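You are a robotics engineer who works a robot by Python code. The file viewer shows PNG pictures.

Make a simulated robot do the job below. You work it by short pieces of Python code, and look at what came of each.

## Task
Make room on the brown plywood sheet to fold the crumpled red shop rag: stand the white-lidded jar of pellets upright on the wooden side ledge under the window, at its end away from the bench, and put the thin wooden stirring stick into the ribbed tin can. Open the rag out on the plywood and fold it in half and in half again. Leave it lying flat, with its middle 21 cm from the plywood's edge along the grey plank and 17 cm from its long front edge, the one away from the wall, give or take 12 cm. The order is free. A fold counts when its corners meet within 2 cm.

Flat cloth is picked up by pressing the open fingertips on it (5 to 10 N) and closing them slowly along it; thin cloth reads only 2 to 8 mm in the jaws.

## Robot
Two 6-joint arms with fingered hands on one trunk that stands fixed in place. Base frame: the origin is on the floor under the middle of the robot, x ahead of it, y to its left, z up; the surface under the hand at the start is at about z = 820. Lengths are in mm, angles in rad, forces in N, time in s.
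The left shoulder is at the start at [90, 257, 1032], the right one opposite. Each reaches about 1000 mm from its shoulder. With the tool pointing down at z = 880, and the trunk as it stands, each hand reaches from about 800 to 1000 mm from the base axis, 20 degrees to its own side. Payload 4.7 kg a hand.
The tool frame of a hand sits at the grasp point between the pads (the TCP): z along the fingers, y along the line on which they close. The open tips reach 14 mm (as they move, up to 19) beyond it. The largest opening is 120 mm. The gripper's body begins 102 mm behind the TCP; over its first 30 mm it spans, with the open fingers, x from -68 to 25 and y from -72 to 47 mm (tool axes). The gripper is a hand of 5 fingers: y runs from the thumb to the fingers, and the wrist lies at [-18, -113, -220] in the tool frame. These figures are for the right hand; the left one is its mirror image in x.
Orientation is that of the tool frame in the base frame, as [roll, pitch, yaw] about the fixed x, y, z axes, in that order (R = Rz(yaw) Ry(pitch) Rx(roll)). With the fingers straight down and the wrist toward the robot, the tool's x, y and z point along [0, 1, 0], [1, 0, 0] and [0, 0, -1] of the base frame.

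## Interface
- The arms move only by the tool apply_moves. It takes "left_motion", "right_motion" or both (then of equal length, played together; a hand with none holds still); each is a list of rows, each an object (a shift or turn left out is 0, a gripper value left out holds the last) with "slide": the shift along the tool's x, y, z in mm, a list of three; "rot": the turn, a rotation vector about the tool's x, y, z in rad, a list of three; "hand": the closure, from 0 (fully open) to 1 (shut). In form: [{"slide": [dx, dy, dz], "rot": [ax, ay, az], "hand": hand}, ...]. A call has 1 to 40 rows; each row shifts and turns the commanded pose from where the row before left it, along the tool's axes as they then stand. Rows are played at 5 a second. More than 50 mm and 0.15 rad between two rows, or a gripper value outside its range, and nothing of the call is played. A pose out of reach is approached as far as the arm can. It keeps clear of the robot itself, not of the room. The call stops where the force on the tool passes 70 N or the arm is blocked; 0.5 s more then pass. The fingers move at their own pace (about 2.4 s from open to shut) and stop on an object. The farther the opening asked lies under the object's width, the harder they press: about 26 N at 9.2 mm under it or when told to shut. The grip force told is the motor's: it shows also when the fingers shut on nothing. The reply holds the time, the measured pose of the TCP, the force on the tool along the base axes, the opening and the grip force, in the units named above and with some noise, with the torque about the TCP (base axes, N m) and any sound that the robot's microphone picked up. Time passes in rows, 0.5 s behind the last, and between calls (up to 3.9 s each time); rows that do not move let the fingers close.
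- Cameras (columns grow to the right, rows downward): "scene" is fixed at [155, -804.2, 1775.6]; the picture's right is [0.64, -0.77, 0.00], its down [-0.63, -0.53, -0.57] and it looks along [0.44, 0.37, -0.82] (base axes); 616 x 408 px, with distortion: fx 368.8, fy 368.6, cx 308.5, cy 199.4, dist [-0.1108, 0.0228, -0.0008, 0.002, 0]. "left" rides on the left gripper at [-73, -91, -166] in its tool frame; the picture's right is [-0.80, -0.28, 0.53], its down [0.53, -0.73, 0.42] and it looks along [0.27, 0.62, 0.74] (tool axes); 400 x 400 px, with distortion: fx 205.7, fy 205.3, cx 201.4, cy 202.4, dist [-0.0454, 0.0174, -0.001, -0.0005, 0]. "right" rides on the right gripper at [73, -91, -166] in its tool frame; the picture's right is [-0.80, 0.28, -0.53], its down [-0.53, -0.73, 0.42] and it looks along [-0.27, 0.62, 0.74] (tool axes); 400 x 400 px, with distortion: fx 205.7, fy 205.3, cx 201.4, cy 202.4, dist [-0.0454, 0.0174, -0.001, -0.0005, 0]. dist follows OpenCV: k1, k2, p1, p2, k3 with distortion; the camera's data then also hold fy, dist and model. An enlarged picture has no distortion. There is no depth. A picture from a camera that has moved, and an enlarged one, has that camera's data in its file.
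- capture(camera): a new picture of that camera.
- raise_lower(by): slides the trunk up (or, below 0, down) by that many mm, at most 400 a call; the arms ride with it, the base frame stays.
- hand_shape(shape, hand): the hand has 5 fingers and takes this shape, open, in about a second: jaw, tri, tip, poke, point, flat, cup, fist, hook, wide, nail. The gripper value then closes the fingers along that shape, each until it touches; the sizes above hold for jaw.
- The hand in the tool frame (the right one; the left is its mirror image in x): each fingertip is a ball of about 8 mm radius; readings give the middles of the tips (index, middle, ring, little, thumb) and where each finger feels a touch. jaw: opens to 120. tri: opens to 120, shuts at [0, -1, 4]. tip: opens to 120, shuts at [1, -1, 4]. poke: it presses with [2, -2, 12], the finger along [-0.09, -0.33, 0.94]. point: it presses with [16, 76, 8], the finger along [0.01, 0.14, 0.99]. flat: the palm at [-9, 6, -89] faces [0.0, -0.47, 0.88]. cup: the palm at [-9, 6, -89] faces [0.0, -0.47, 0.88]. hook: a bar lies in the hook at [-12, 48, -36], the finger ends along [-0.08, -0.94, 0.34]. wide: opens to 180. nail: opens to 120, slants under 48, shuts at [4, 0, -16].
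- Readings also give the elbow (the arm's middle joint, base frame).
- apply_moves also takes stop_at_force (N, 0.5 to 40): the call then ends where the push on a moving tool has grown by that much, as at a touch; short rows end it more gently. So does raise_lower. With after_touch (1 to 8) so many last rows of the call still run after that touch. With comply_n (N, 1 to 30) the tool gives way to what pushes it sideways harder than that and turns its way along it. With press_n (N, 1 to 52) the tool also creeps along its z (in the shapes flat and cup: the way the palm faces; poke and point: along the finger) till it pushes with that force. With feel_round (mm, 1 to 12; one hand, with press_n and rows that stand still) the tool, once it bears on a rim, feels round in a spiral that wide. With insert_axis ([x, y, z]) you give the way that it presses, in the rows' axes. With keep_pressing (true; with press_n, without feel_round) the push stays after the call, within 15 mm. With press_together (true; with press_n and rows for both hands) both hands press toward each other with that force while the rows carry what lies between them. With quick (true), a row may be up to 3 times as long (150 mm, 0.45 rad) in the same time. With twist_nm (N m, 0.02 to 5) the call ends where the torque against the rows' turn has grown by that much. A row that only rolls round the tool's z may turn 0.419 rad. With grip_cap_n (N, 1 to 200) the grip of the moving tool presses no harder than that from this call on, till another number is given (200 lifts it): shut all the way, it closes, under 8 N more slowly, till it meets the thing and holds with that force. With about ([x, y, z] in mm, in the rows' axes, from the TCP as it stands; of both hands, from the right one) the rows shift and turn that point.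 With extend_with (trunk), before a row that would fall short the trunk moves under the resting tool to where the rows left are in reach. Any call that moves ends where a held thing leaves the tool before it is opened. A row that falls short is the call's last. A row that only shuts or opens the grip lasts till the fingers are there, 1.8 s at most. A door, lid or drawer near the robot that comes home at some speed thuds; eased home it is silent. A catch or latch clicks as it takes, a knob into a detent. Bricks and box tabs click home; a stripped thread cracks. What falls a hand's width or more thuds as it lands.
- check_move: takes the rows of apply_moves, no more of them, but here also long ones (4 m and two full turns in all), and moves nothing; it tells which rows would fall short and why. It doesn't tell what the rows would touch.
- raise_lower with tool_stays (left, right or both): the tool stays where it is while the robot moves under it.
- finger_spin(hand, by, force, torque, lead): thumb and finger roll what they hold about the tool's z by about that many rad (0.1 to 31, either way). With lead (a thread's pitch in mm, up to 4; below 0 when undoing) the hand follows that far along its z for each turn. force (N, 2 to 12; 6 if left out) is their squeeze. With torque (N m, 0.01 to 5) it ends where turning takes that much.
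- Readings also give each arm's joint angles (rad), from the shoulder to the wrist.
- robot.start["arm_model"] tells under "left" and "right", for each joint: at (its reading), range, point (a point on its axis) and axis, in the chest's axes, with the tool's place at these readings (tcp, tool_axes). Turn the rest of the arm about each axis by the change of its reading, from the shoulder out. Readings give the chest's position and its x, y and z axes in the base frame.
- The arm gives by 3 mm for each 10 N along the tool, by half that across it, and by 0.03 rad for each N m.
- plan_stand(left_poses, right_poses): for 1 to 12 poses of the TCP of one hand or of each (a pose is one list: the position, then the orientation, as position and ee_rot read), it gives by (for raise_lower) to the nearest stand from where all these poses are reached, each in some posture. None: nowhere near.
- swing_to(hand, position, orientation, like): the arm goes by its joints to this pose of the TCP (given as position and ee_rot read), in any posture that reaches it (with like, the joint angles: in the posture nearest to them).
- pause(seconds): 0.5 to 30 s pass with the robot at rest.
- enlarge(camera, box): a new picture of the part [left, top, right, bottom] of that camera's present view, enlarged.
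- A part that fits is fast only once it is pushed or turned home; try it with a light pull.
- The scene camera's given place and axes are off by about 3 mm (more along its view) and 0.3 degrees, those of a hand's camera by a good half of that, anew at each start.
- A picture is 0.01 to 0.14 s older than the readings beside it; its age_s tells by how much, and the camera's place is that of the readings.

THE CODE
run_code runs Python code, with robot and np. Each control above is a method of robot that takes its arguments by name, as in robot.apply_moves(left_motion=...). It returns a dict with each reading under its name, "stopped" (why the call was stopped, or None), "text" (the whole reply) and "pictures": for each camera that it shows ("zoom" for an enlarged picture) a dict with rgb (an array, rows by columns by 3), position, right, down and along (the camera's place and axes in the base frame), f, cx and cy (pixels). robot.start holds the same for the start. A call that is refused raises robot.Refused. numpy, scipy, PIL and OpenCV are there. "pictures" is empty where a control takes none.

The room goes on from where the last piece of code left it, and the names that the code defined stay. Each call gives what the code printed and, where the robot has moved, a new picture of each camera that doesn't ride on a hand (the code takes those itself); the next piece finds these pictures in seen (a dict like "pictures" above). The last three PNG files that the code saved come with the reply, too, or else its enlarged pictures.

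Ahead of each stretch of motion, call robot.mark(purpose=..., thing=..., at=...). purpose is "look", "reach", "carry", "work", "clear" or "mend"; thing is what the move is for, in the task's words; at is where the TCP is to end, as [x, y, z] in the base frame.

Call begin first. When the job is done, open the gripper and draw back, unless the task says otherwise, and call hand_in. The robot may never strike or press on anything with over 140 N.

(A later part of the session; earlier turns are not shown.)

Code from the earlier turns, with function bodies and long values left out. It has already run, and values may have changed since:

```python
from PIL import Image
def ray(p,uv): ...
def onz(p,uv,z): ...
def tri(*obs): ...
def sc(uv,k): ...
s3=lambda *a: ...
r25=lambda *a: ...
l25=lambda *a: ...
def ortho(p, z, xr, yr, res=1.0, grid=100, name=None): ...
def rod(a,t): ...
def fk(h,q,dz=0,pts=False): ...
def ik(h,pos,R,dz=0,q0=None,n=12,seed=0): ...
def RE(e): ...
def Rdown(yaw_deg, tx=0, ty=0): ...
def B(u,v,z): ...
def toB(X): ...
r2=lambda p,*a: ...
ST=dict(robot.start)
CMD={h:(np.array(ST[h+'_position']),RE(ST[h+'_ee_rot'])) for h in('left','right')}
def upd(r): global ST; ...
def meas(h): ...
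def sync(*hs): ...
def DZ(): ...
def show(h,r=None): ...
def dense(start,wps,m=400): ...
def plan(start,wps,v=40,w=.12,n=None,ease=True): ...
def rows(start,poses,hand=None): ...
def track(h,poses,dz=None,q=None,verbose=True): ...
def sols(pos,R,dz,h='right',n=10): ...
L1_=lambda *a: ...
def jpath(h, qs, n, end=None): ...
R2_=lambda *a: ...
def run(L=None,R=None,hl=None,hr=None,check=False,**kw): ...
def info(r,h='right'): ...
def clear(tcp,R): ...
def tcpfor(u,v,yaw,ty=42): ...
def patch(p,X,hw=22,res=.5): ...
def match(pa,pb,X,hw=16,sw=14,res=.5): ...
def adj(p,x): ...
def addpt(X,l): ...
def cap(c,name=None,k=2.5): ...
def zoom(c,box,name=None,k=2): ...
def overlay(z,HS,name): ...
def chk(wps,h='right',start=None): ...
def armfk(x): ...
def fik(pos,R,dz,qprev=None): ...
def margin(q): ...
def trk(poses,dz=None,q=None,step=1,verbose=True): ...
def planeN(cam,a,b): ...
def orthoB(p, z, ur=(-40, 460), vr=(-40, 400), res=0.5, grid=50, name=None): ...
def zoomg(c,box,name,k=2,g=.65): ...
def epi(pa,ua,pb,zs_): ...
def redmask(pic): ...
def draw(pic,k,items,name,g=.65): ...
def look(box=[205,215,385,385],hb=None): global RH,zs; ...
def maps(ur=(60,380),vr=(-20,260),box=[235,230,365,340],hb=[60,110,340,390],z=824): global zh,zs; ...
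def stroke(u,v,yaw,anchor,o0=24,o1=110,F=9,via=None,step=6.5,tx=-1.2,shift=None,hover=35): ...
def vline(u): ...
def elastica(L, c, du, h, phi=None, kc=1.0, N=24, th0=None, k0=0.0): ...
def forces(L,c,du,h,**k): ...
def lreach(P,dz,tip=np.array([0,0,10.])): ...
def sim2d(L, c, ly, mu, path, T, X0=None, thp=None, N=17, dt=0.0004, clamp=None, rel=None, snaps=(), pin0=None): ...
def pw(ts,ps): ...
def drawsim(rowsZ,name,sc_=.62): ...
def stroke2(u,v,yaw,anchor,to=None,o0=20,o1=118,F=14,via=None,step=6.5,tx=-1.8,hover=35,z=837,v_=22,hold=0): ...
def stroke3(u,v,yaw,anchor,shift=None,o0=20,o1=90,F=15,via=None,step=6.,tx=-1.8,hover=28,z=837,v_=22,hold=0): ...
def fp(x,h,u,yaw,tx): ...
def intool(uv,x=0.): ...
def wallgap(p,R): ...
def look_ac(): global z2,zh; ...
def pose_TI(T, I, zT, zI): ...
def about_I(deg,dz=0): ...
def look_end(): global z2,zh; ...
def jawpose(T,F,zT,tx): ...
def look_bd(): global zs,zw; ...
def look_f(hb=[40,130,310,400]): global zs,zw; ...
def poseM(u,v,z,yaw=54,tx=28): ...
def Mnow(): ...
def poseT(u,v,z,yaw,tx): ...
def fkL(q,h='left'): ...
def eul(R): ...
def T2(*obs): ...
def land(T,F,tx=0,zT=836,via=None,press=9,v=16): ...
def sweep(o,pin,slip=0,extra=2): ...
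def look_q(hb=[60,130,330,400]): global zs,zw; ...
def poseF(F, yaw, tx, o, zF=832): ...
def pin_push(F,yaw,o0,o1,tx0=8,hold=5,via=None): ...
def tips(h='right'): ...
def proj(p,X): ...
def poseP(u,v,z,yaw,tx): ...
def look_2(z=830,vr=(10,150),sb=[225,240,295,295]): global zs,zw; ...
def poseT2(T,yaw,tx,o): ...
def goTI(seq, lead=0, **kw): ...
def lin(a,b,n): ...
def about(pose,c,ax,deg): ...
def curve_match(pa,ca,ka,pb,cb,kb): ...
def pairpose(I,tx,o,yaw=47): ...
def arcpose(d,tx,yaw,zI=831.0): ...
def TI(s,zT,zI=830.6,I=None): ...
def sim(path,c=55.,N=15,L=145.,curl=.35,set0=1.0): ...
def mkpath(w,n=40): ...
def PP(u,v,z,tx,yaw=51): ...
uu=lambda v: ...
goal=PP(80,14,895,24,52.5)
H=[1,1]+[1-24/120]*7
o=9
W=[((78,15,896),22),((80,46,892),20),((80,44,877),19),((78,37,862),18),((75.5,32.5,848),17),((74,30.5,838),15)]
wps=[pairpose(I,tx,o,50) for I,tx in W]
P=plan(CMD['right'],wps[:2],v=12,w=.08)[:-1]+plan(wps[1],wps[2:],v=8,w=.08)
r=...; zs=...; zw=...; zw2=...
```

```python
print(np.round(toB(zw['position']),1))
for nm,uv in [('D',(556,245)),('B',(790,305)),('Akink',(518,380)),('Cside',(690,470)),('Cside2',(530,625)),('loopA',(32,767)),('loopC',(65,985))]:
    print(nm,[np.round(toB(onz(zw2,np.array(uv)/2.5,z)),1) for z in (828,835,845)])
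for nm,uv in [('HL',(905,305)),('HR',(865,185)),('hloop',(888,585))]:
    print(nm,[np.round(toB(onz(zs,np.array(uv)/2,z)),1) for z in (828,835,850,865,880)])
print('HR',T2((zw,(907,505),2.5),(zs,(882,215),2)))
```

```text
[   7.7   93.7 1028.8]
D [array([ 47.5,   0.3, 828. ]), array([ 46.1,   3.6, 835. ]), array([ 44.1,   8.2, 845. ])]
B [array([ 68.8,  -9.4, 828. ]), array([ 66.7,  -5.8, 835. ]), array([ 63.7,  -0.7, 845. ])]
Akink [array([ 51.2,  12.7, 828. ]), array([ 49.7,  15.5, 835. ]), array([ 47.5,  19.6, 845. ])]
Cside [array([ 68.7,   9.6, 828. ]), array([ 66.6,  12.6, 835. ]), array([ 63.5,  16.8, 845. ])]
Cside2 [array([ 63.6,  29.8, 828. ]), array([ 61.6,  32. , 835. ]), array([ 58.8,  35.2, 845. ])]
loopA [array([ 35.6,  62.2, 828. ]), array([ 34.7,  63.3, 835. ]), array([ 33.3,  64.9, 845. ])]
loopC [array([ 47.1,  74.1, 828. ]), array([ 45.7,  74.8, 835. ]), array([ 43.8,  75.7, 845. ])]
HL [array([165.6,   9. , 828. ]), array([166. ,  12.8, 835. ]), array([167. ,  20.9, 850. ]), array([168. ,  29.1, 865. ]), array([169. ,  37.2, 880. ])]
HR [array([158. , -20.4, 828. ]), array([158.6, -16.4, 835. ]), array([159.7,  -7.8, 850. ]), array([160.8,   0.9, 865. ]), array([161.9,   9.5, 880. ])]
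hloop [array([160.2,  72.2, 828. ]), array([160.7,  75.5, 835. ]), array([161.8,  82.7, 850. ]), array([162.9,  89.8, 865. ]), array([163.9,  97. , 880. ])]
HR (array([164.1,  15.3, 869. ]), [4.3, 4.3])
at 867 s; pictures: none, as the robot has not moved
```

```python
t=tips();I=t[0][:2]
P=[pairpose((I[0]-1,I[1]+1,z),tx,o,50) for z,tx in [(836,12),(834.5,8.5),(833.3,5.5),(832.6,3.5),(832.3,3)]]
r=run(R=P,hr=1-o/120);info(r);print(np.round(tips()[[0,4]],1))
zw=zoomg('right',[100,170,300,370],'z3.png',2.5,.5)
zs=zoomg('scene',[220,222,285,280],'z1.png',2.,.6)
zw2=zoomg('right',[145,175,225,255],'z2.png',2.5,.4)
```

```text
EXTRA {"right joints allow a turn about the tool's z of": [2.793, -1.222]}
right pos [ 391.7 -352.7  838.1] B [ 76.65  40.31 838.1 ] cmd-meas [-0.68 -0.37 -0.67] rot err 0.010 F [-2.2, -1.5, 7.0] open 9.0 grip 0.2 q [-0.21, 0.46, 0.0, 1.9, 0.9, -1.24, -0.84] dz 441 stopped None
['right_ft_torque: [0.01, 0.03, 0.0]', 'right_fingertips: [[1.3, 11.2, 4.4], [-11.3, -4.3, -56.0], [-30.6, -7.8, -65.6], [-42.7, -9.1, -73.8], [-0.7, -14.0, 4.2]]']
[[ 74.4  29.5 833.2]
 [ 78.6  54.4 834.5]]
at 869 s; pictures: scene, z3.png, z1.png, z2.png
```

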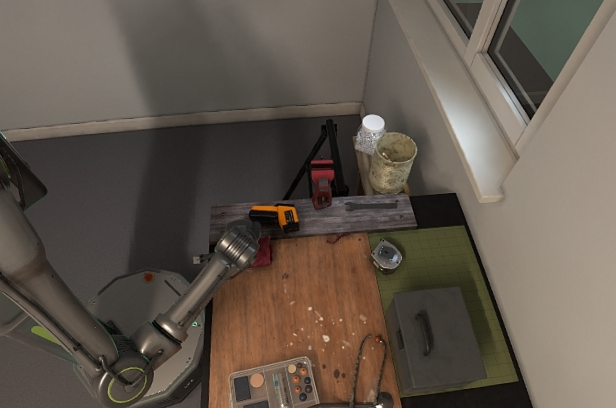

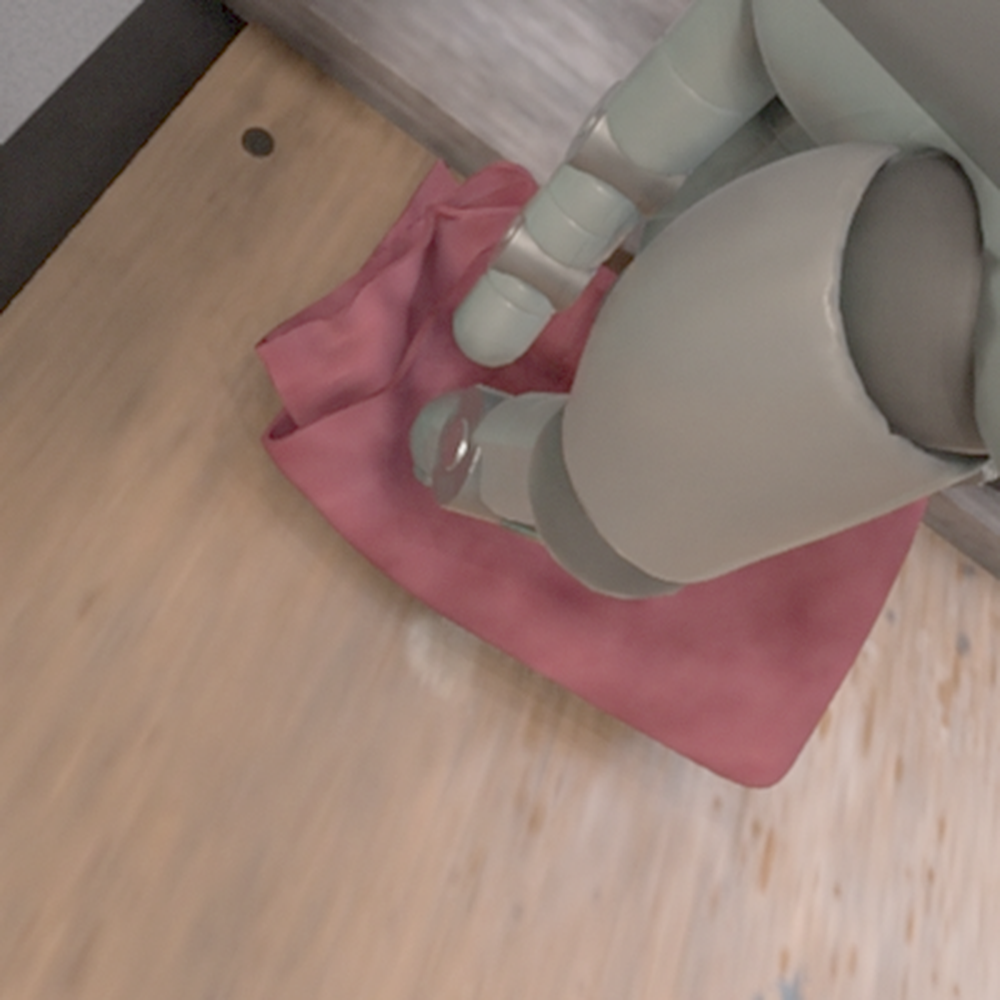

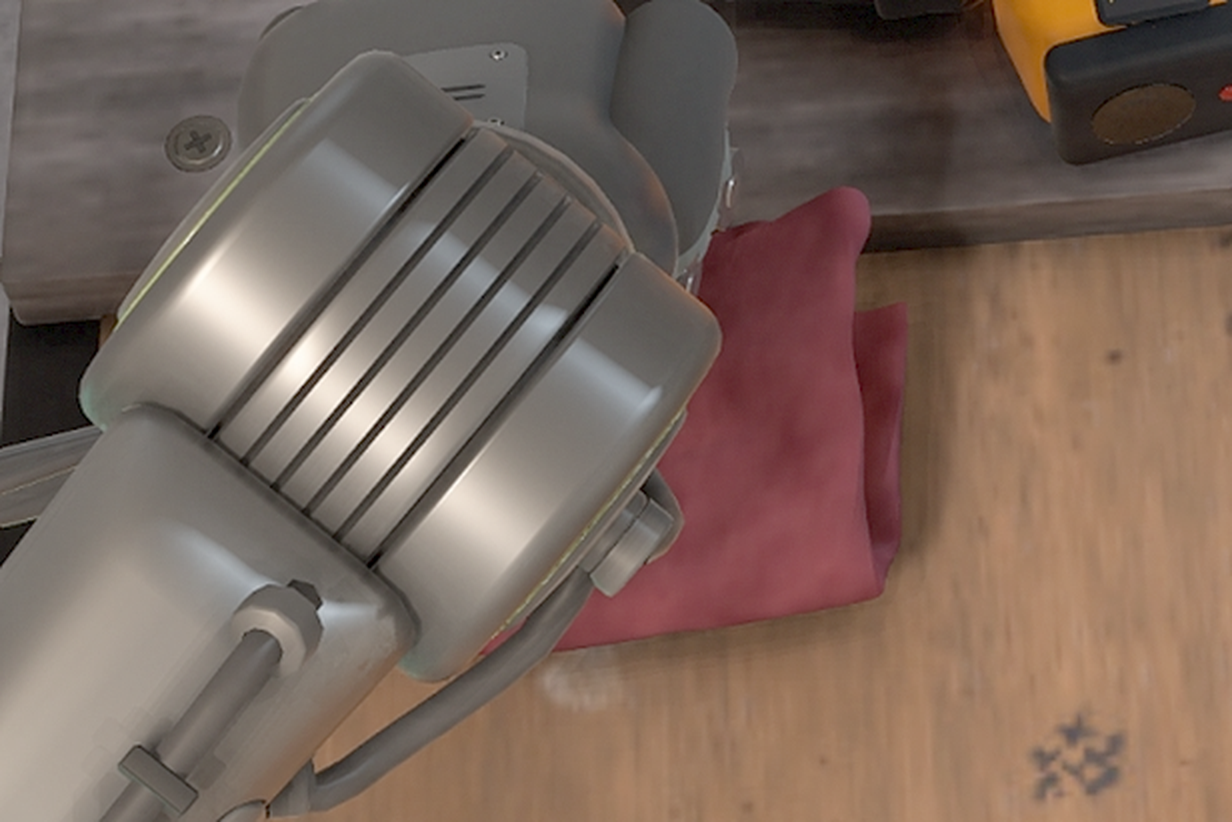

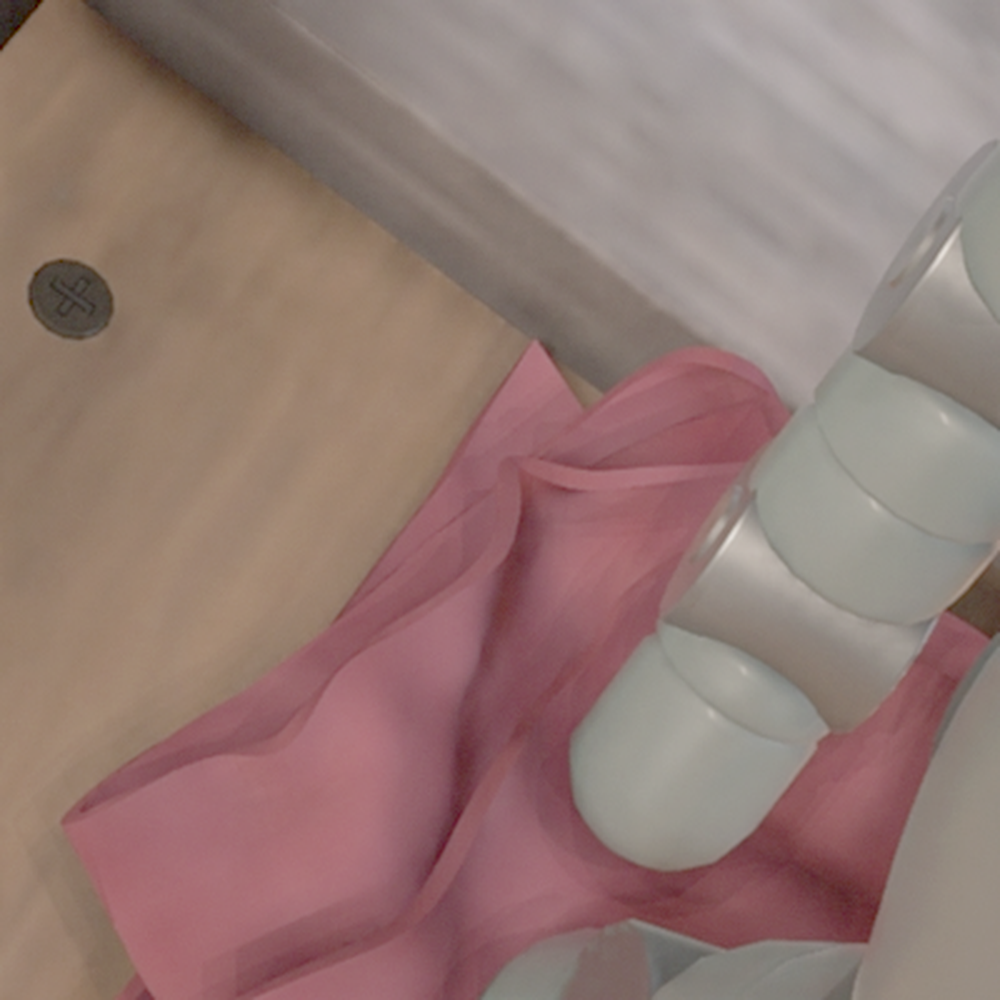

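```python
r=upd(robot.pause(seconds=4))
W=[((74,31,850),6),((82,36,880),14),((120,38,897),20),((145,38,897),20)]
wps=[pairpose(I,tx,o,50) for I,tx in W]
P=plan(CMD['right'],wps,v=14,w=.08);print(len(P))
if run(R=P,hr=1-o/120,check=True):
    robot.mark(purpose='reach',thing='red shop rag',at=[float(x) for x in P[-1][0]])
    r=run(R=P,hr=1-o/120);info(r);print(np.round(tips()[[0,4]],1))
    zw=zoomg('right',[100,150,300,350],'z3.png',2.5,.5)
    zs=zoomg('scene',[220,222,285,280],'z1.png',2.,.6)
```

```text
11
every row is in reach
EXTRA {"right joints allow a turn about the tool's z of": [2.618, -0.698]}
right pos [ 436.7 -407.1  905.7] B [146.94  46.95 905.7 ] cmd-meas [-0.75 -0.35 -0.33] rot err 0.010 F [-0.3, 0.6, -0.8] open 8.6 grip 0.0 q [0.01, 0.54, 0.0, 1.93, 0.76, -1.64, -0.64] dz 442 stopped None
['right_ft_torque: [0.01, 0.0, 0.0]', 'right_fingertips: [[1.2, 12.0, 5.3], [-10.2, -4.3, -56.1], [-28.7, -8.1, -65.6], [-44.5, -9.8, -72.3], [0.0, -13.7, 4.1]]']
[[144.9  37.5 896.7]
 [148.2  61.2 906.4]]
at 876 s; pictures: scene, z3.png, z1.png
```

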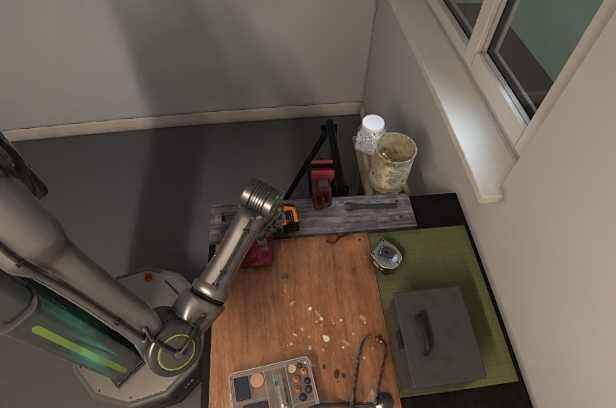

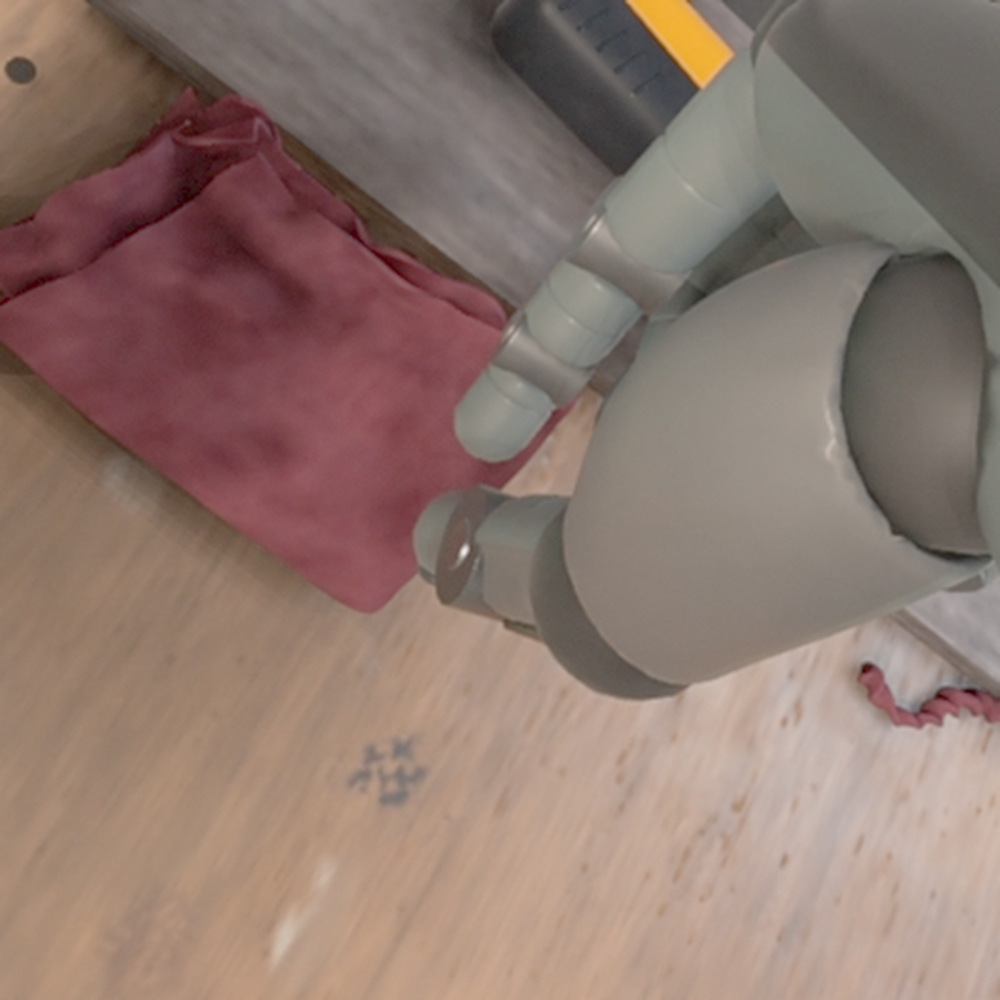

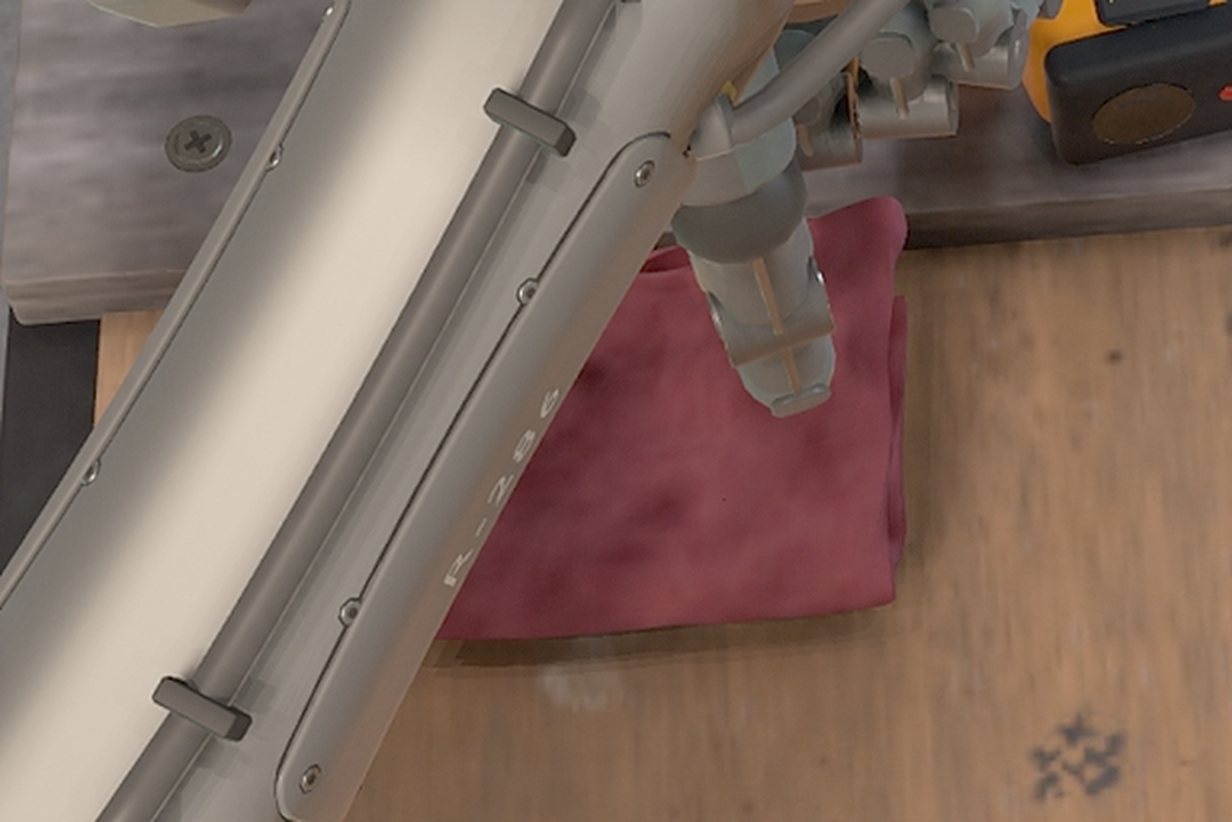

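```python
zw2=zoomg('right',[115,155,175,215],'z2.png',2.5,.4)
W=[((146,33,872),11),((147,31,850),7),((147.5,31,838),4),((147.5,31,834),3)]
wps=[pairpose(I,tx,o,48) for I,tx in W]
P=plan(CMD['right'],wps,v=9,w=.08);print(len(P))
if run(R=P,hr=1-o/120,check=True):
    robot.mark(purpose='work',thing='red shop rag',at=[float(x) for x in P[-1][0]])
    r=run(R=P,hr=1-o/120);info(r);print(np.round(tips()[[0,4]],1))
    zw=zoomg('right',[80,120,300,340],'z3.png',2.5,.5)
    zs=zoomg('scene',[220,222,285,280],'z1.png',2.,.6)
```

```text
10
every row is in reach
EXTRA {"right joints allow a turn about the tool's z of": [2.793, -1.396]}
right pos [ 442.5 -405.   840.1] B [149.55  41.37 840.1 ] cmd-meas [-1.46 -0.56 -0.97] rot err 0.006 F [-0.7, 1.4, 4.4] open 8.3 grip 0.1 q [-0.11, 0.56, 0.0, 1.74, 1.0, -1.2, -0.86] dz 441 stopped None
['right_ft_torque: [0.01, -0.05, 0.01]', 'right_fingertips: [[1.2, 12.0, 5.3], [-10.2, -4.3, -56.1], [-28.7, -8.1, -65.6], [-44.5, -9.8, -72.3], [0.0, -13.7, 4.1]]']
[[147.7  29.7 834.2]
 [150.3  55.2 836.6]]
at 878 s; pictures: scene, z2.png, z3.png, z1.png
```

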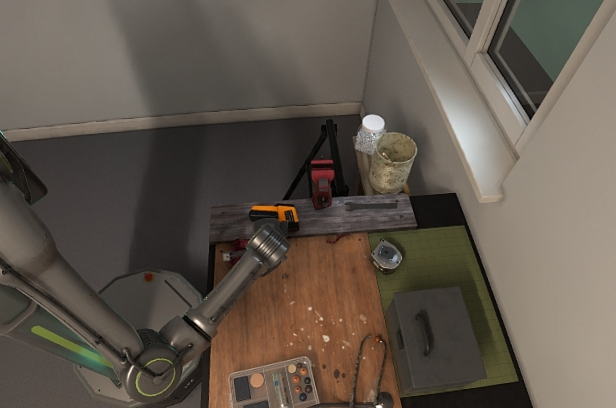

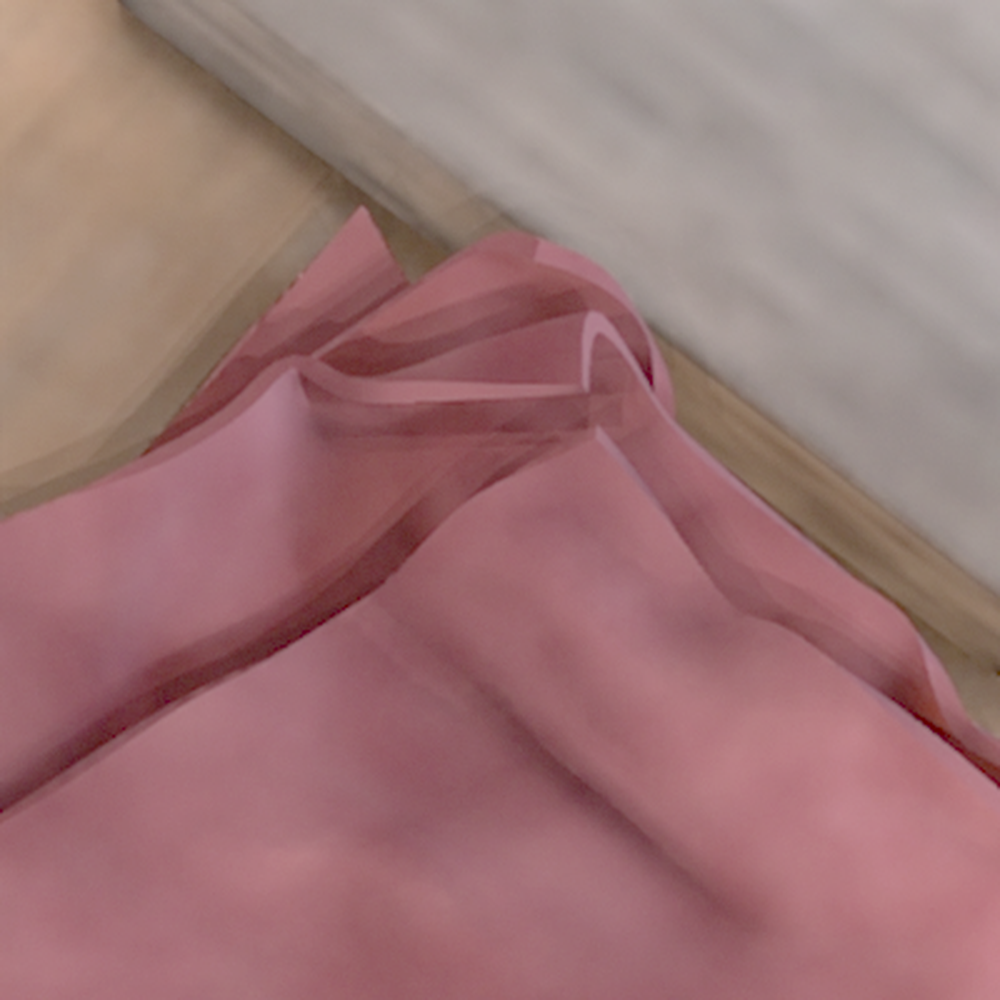

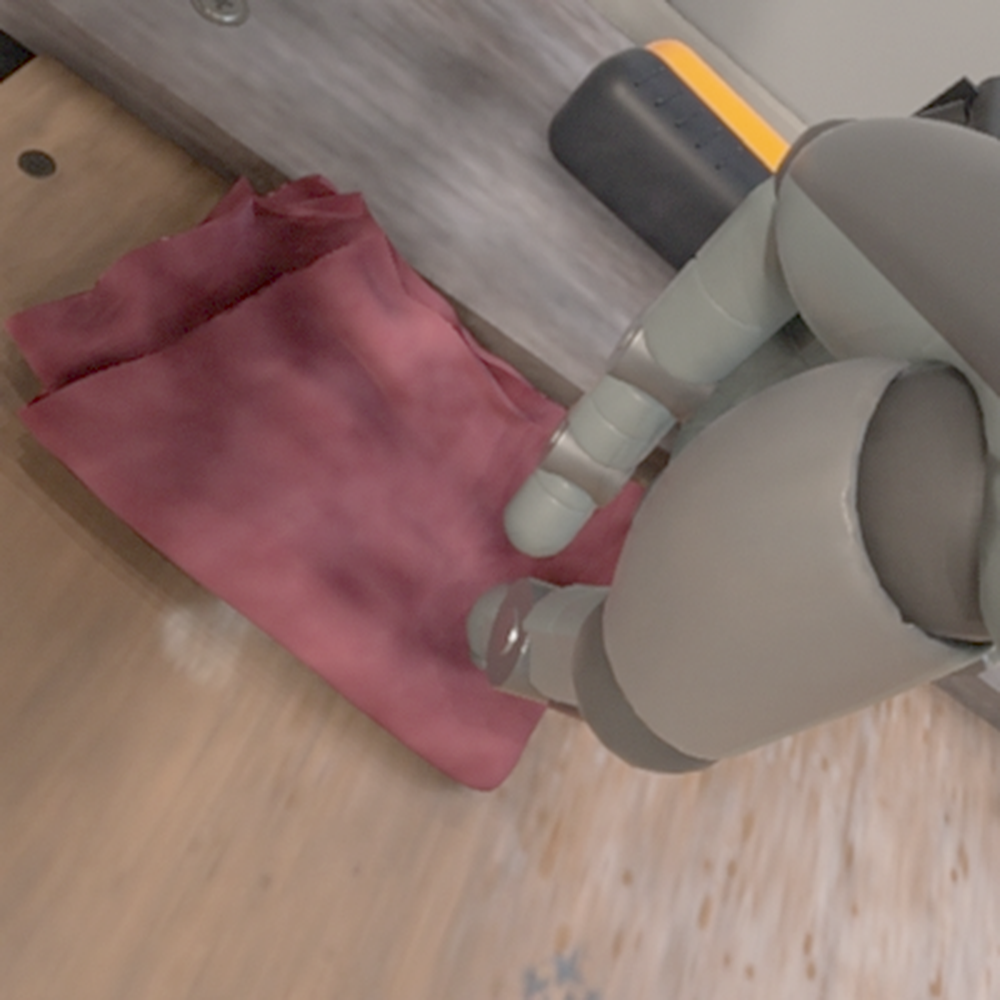

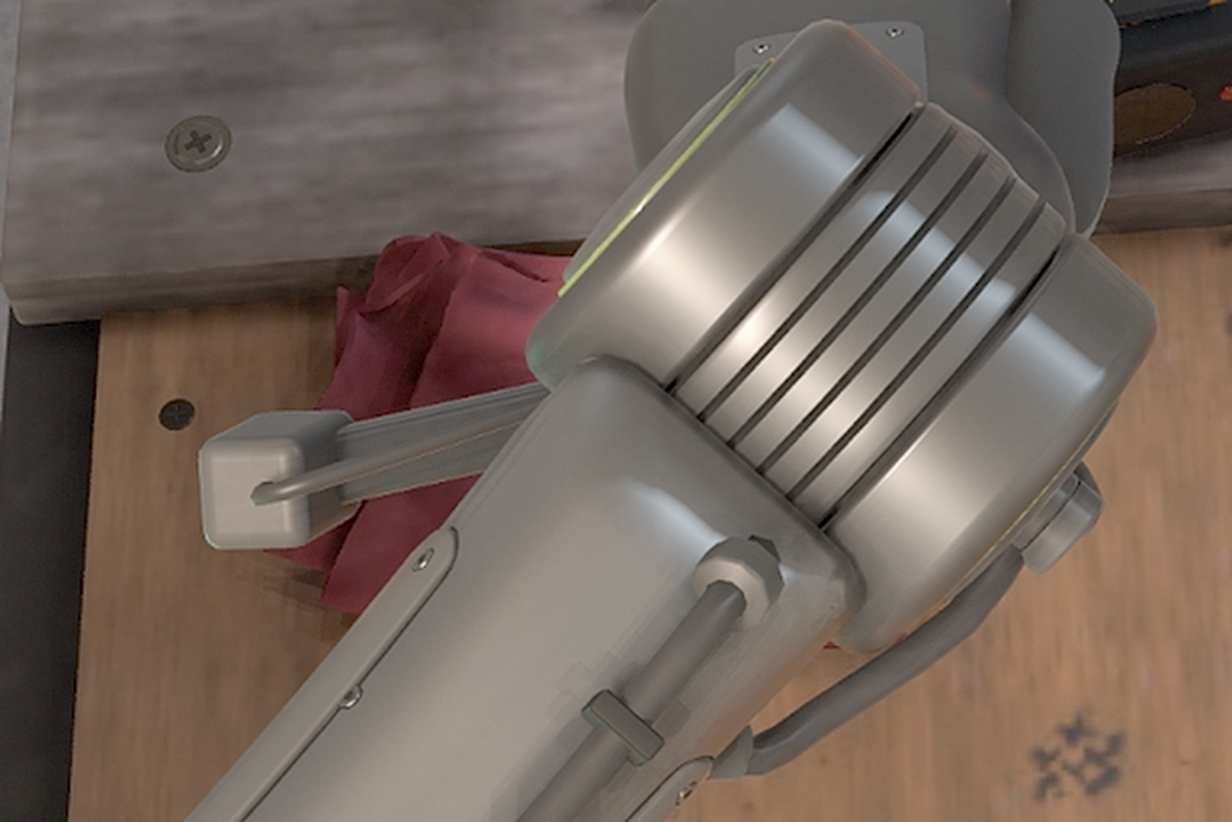

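```python
from scipy.spatial.transform import Rotation as Rot
def flatpose(u,v,z,yaw=-45,tx=-26):
    # (u,v,z): centre of the middle fingertip region
    R=Rdown(yaw,tx=tx);return (B(u,v,z)-R@np.array([-22,127,-23]),R)
def p6(P): return [float(x) for x in P[0]]+[float(x) for x in Rot.from_matrix(P[1]).as_euler('xyz')]
for (u,v) in [(200,190),(220,210),(170,160)]:
  for yaw in (-45,-60,-30):
    fp=flatpose(u,v,838,yaw)
    w=toB(fp[0]+fp[1]@np.array([-18,-113,-220]));c=toB(fp[0]+fp[1]@np.array([73,-91,-166]))
    r=robot.plan_stand(right_poses=[p6(fp)])
    print(u,v,yaw,np.round(w),np.round(c),r['text'][:150].replace('\n',' | '))
print(ST['right_joints'] if 'right_joints' in ST else [k for k in ST])
```

```text
200 190 -45 [-102.  186.  910.] [-59.  95. 871.] by: 0.0
200 190 -60 [-91. 108. 910.] [-25.  31. 871.] by: 0.0
200 190 -30 [-93. 264. 910.] [-74. 165. 871.] by: 0.0
220 210 -45 [-82. 206. 910.] [-39. 115. 871.] by: 0.0
220 210 -60 [-71. 128. 910.] [ -5.  51. 871.] by: 0.0
220 210 -30 [-73. 284. 910.] [-54. 185. 871.] by: 0.0
170 160 -45 [-132.  156.  910.] [-89.  65. 871.] by: 0.0
170 160 -60 [-121.   78.  910.] [-55.   1. 871.] by: None
170 160 -30 [-123.  234.  910.] [-104.  135.  871.] by: 0.0
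['stopped', 'text', 't', 'left_position', 'left_ee_rot', 'left_force', 'left_ft_torque', 'left_opening', 'left_grasp_force', 'left_shape', 'left_fingertips', 'left_joint angles', 'left_elbow', 'right_position', 'right_ee_rot', 'right_force', 'right_ft_torque', 'right_opening', 'right_grasp_force', 'right_shape', 'right_fingertips', 'right_joint angles', 'right_elbow', 'trunk travel left (down, up)', 'chest position', 'chest axes', 'pictures', 'arm_model', 'right hand out of reach, approached as far as the arm can', "right joints allow a turn about the tool's z of", 'left_mean force', 'right_mean force', 'right_touch', 'stopped in row 8 (right hand)', 'stopped in row 21 (right hand)', 'stopped in row 6 (right hand)']
at 878 s; pictures: scene
```

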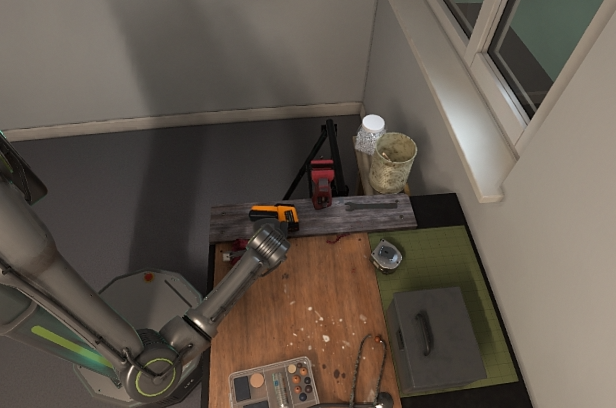

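```python
W=[((152,60,833.5),3),((205,193,833.5),3)]
wps=[pairpose(I,tx,o,47) for I,tx in W]
P=plan(CMD['right'],wps,v=11,w=.08);print(len(P))
if run(R=P,hr=1-o/120,check=True):
    robot.mark(purpose='carry',thing='red shop rag',at=[float(x) for x in P[-1][0]])
    r=run(R=P,hr=1-o/120);info(r);print(np.round(tips()[[0,4]],1))
    zw=zoomg('right',[80,120,300,340],'z3.png',2.5,.5)
    zs=zoomg('scene',[250,270,340,345],'z1.png',2.,.6)
```

```text
18
every row is in reach
EXTRA {"right joints allow a turn about the tool's z of": [2.793, -1.571]}
right pos [ 367.9 -558.5  838.7] B [205.34 202.66 838.7 ] cmd-meas [-0.91 -2.14 -0.07] rot err 0.012 F [1.1, 2.4, 7.1] open 8.9 grip 0.1 q [-0.26, 0.87, 0.0, 1.55, 1.45, -0.99, -1.16] dz 440 stopped None
['right_ft_torque: [0.08, -0.06, 0.01]', 'right_fingertips: [[0.3, 13.1, 5.8], [-10.2, -4.3, -56.1], [-28.7, -8.1, -65.6], [-44.5, -9.8, -72.3], [0.4, -14.1, 2.8]]']
[[204.6 189.8 832.4]
 [205.5 216.9 836.5]]
at 883 s; pictures: scene, z3.png, z1.png
```

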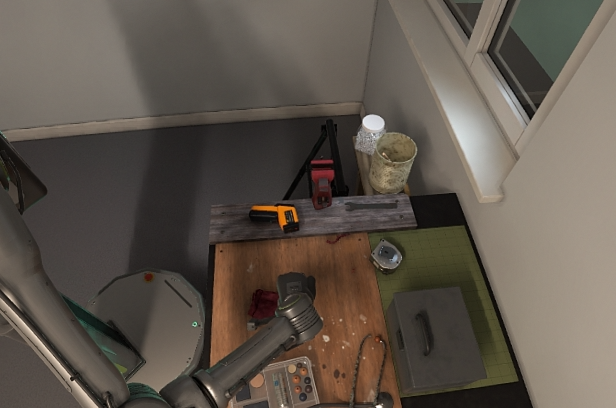

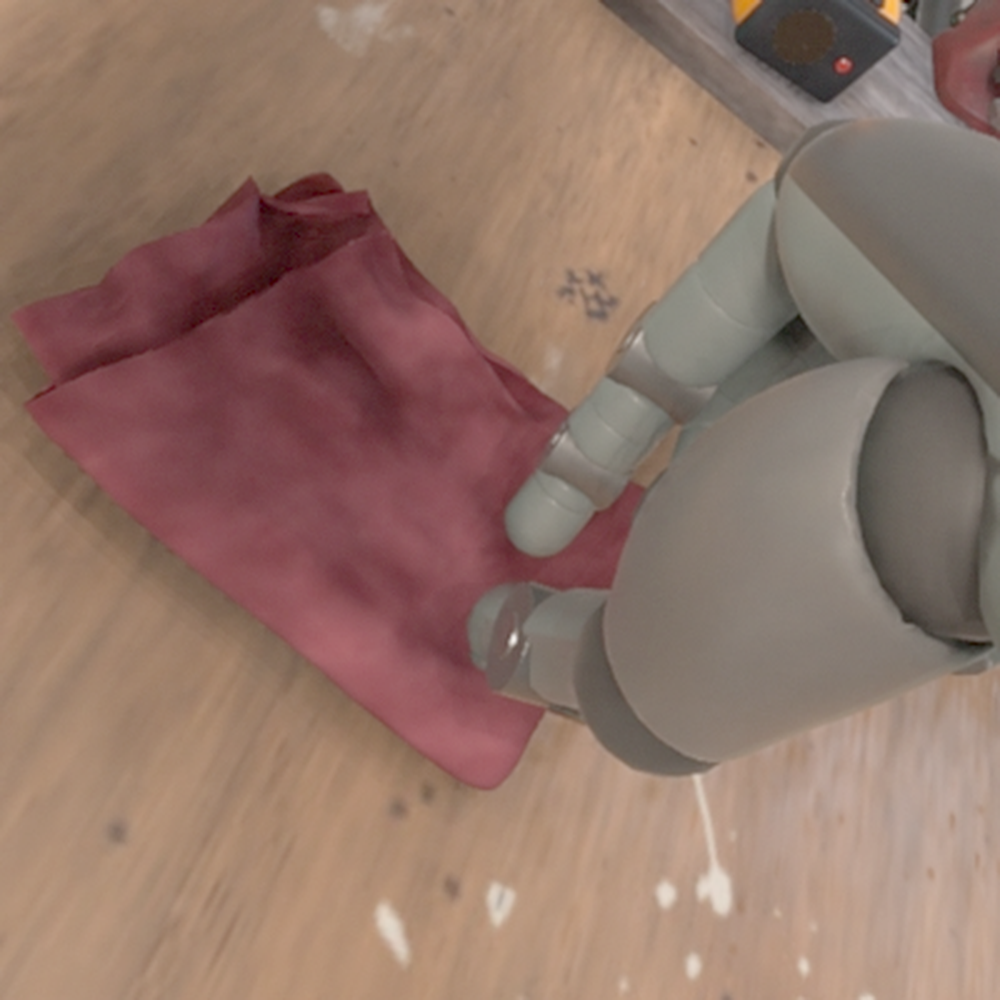

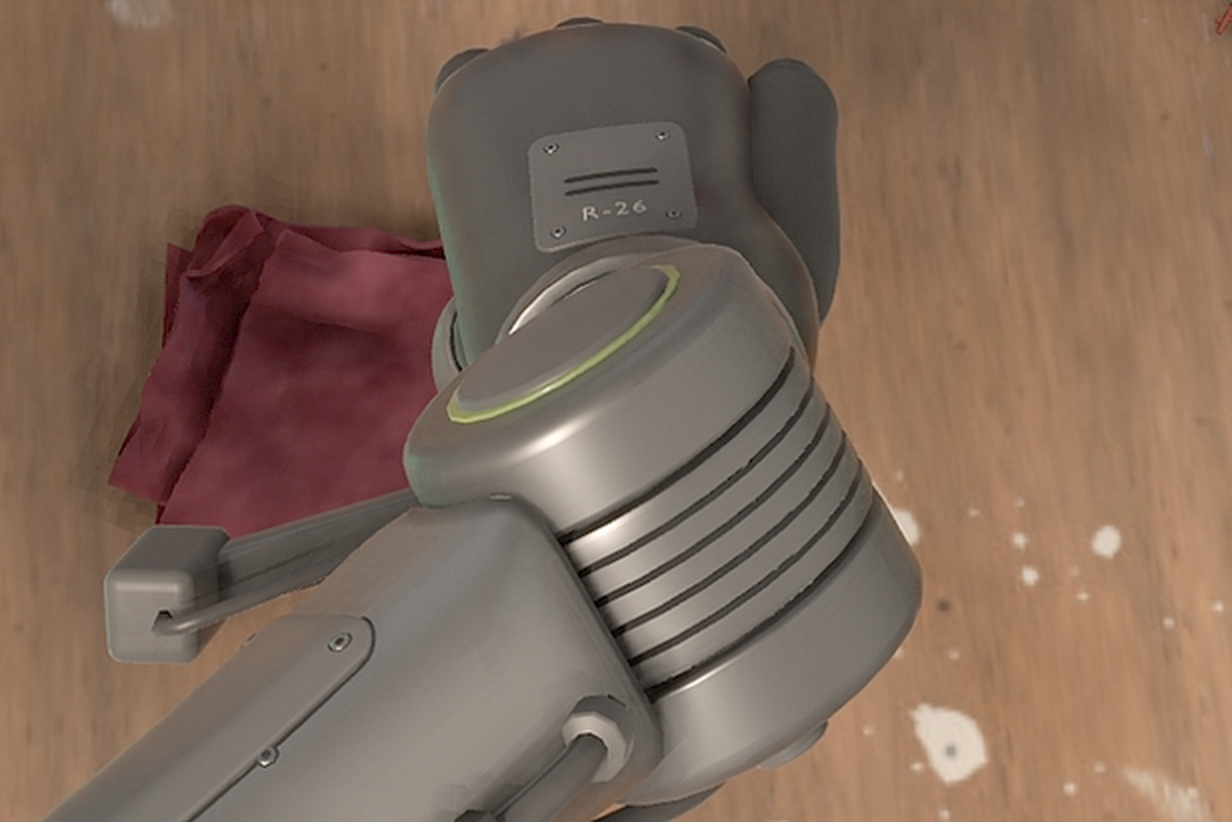

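```python
r=upd(robot.pause(seconds=2))
sync('right');p0,R0=CMD['right']
goal=(B(75,165,915),Rdown(-45,tx=-8))
P=plan(CMD['right'],[(p0+[0,0,30],R0),(B(165,190,905),Rdown(20,tx=0)),goal],v=16,w=.12);print(len(P))
if run(R=P,hr=1-o/120,check=True):
    robot.mark(purpose='reach',thing='red shop rag',at=[float(x) for x in P[-1][0]])
    r=run(R=P,hr=1-o/120);info(r);print(np.round(tips()[[0,4]],1))
    p=robot.capture(camera='right')['pictures']['right']
    Image.fromarray(p['rgb']).resize((800,800),Image.LANCZOS).save('h.png')
    zs=zoomg('scene',[243,283,308,335],'z1.png',2.,.6)
```

```text
18
every row is in reach
EXTRA {"right joints allow a turn about the tool's z of": [1.047, -3.142]}
right pos [ 303.  -442.2  913.7] B [ 77.22 166.31 913.7 ] cmd-meas [-0.64  2.49  1.3 ] rot err 0.002 F [0.4, -0.4, 0.3] open 8.6 grip 0.0 q [-0.55, 0.22, 0.0, 2.35, -0.33, -1.24, 0.83] dz 440 stopped None
['right_ft_torque: [0.0, 0.0, -0.03]', 'right_fingertips: [[0.3, 13.1, 5.8], [-10.2, -4.3, -56.1], [-28.7, -8.1, -65.6], [-44.5, -9.8, -72.3], [0.6, -14.0, 4.2]]']
[[ 91.  166.  909.8]
 [ 63.9 165.7 907.6]]
at 889 s; pictures: scene, h.png, z1.png
```

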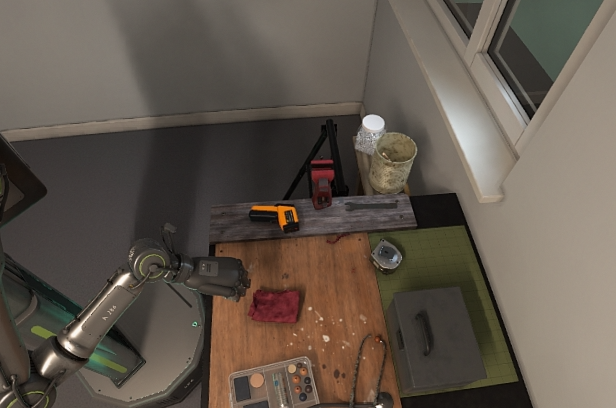

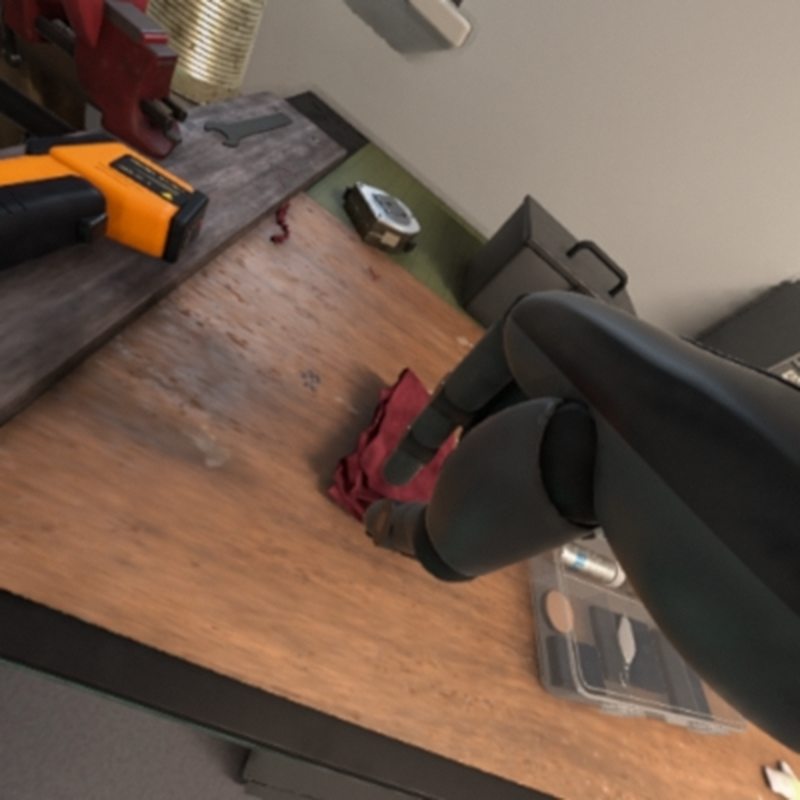

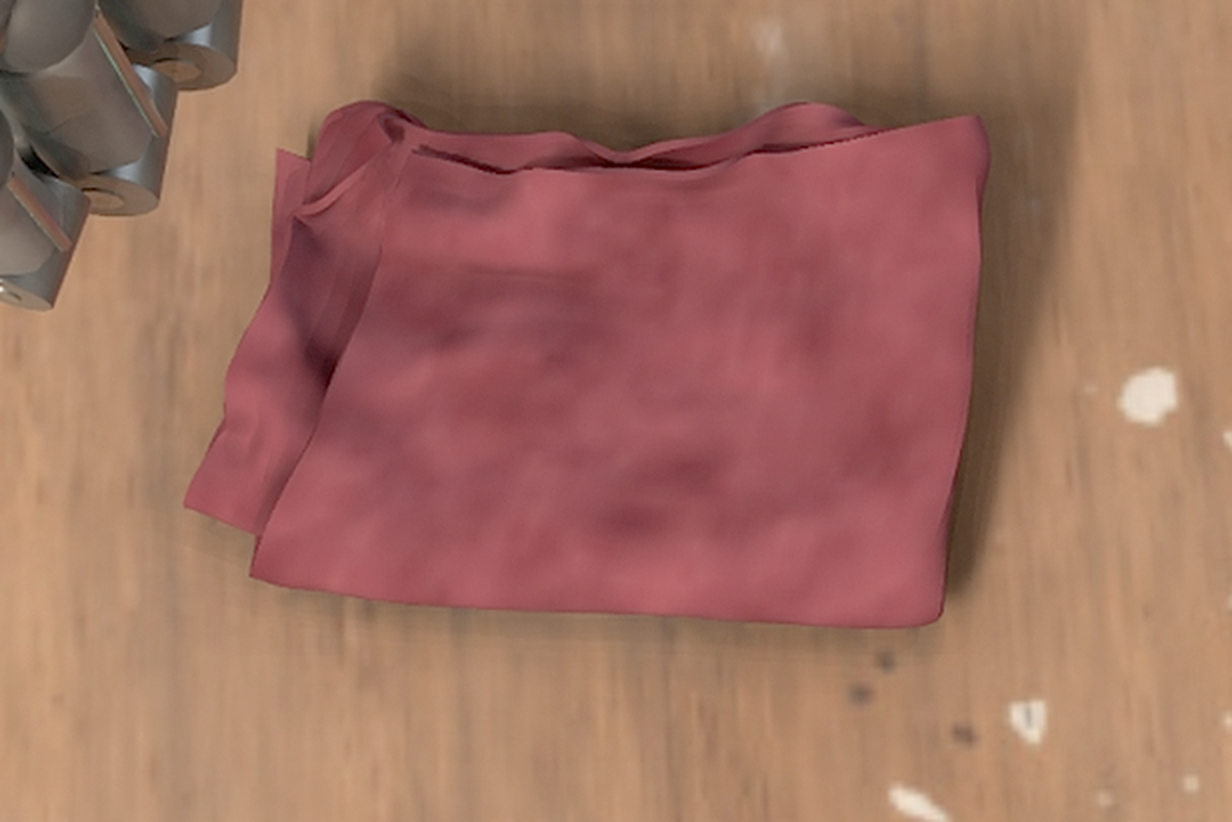

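```python
zw=zoomg('right',[152,180,238,266],'z3.png',2.5,.4)
zw2=zoomg('right',[158,218,203,263],'z2.png',2.5,.4)
zs2=zoomg('scene',[247,286,272,308],'z4.png',2.,.45)
print(np.round(toB(zw['position']),1))
```

```text
[ -37.    89.9 1062.9]
at 889 s; pictures: z3.png, z2.png, z4.png
```

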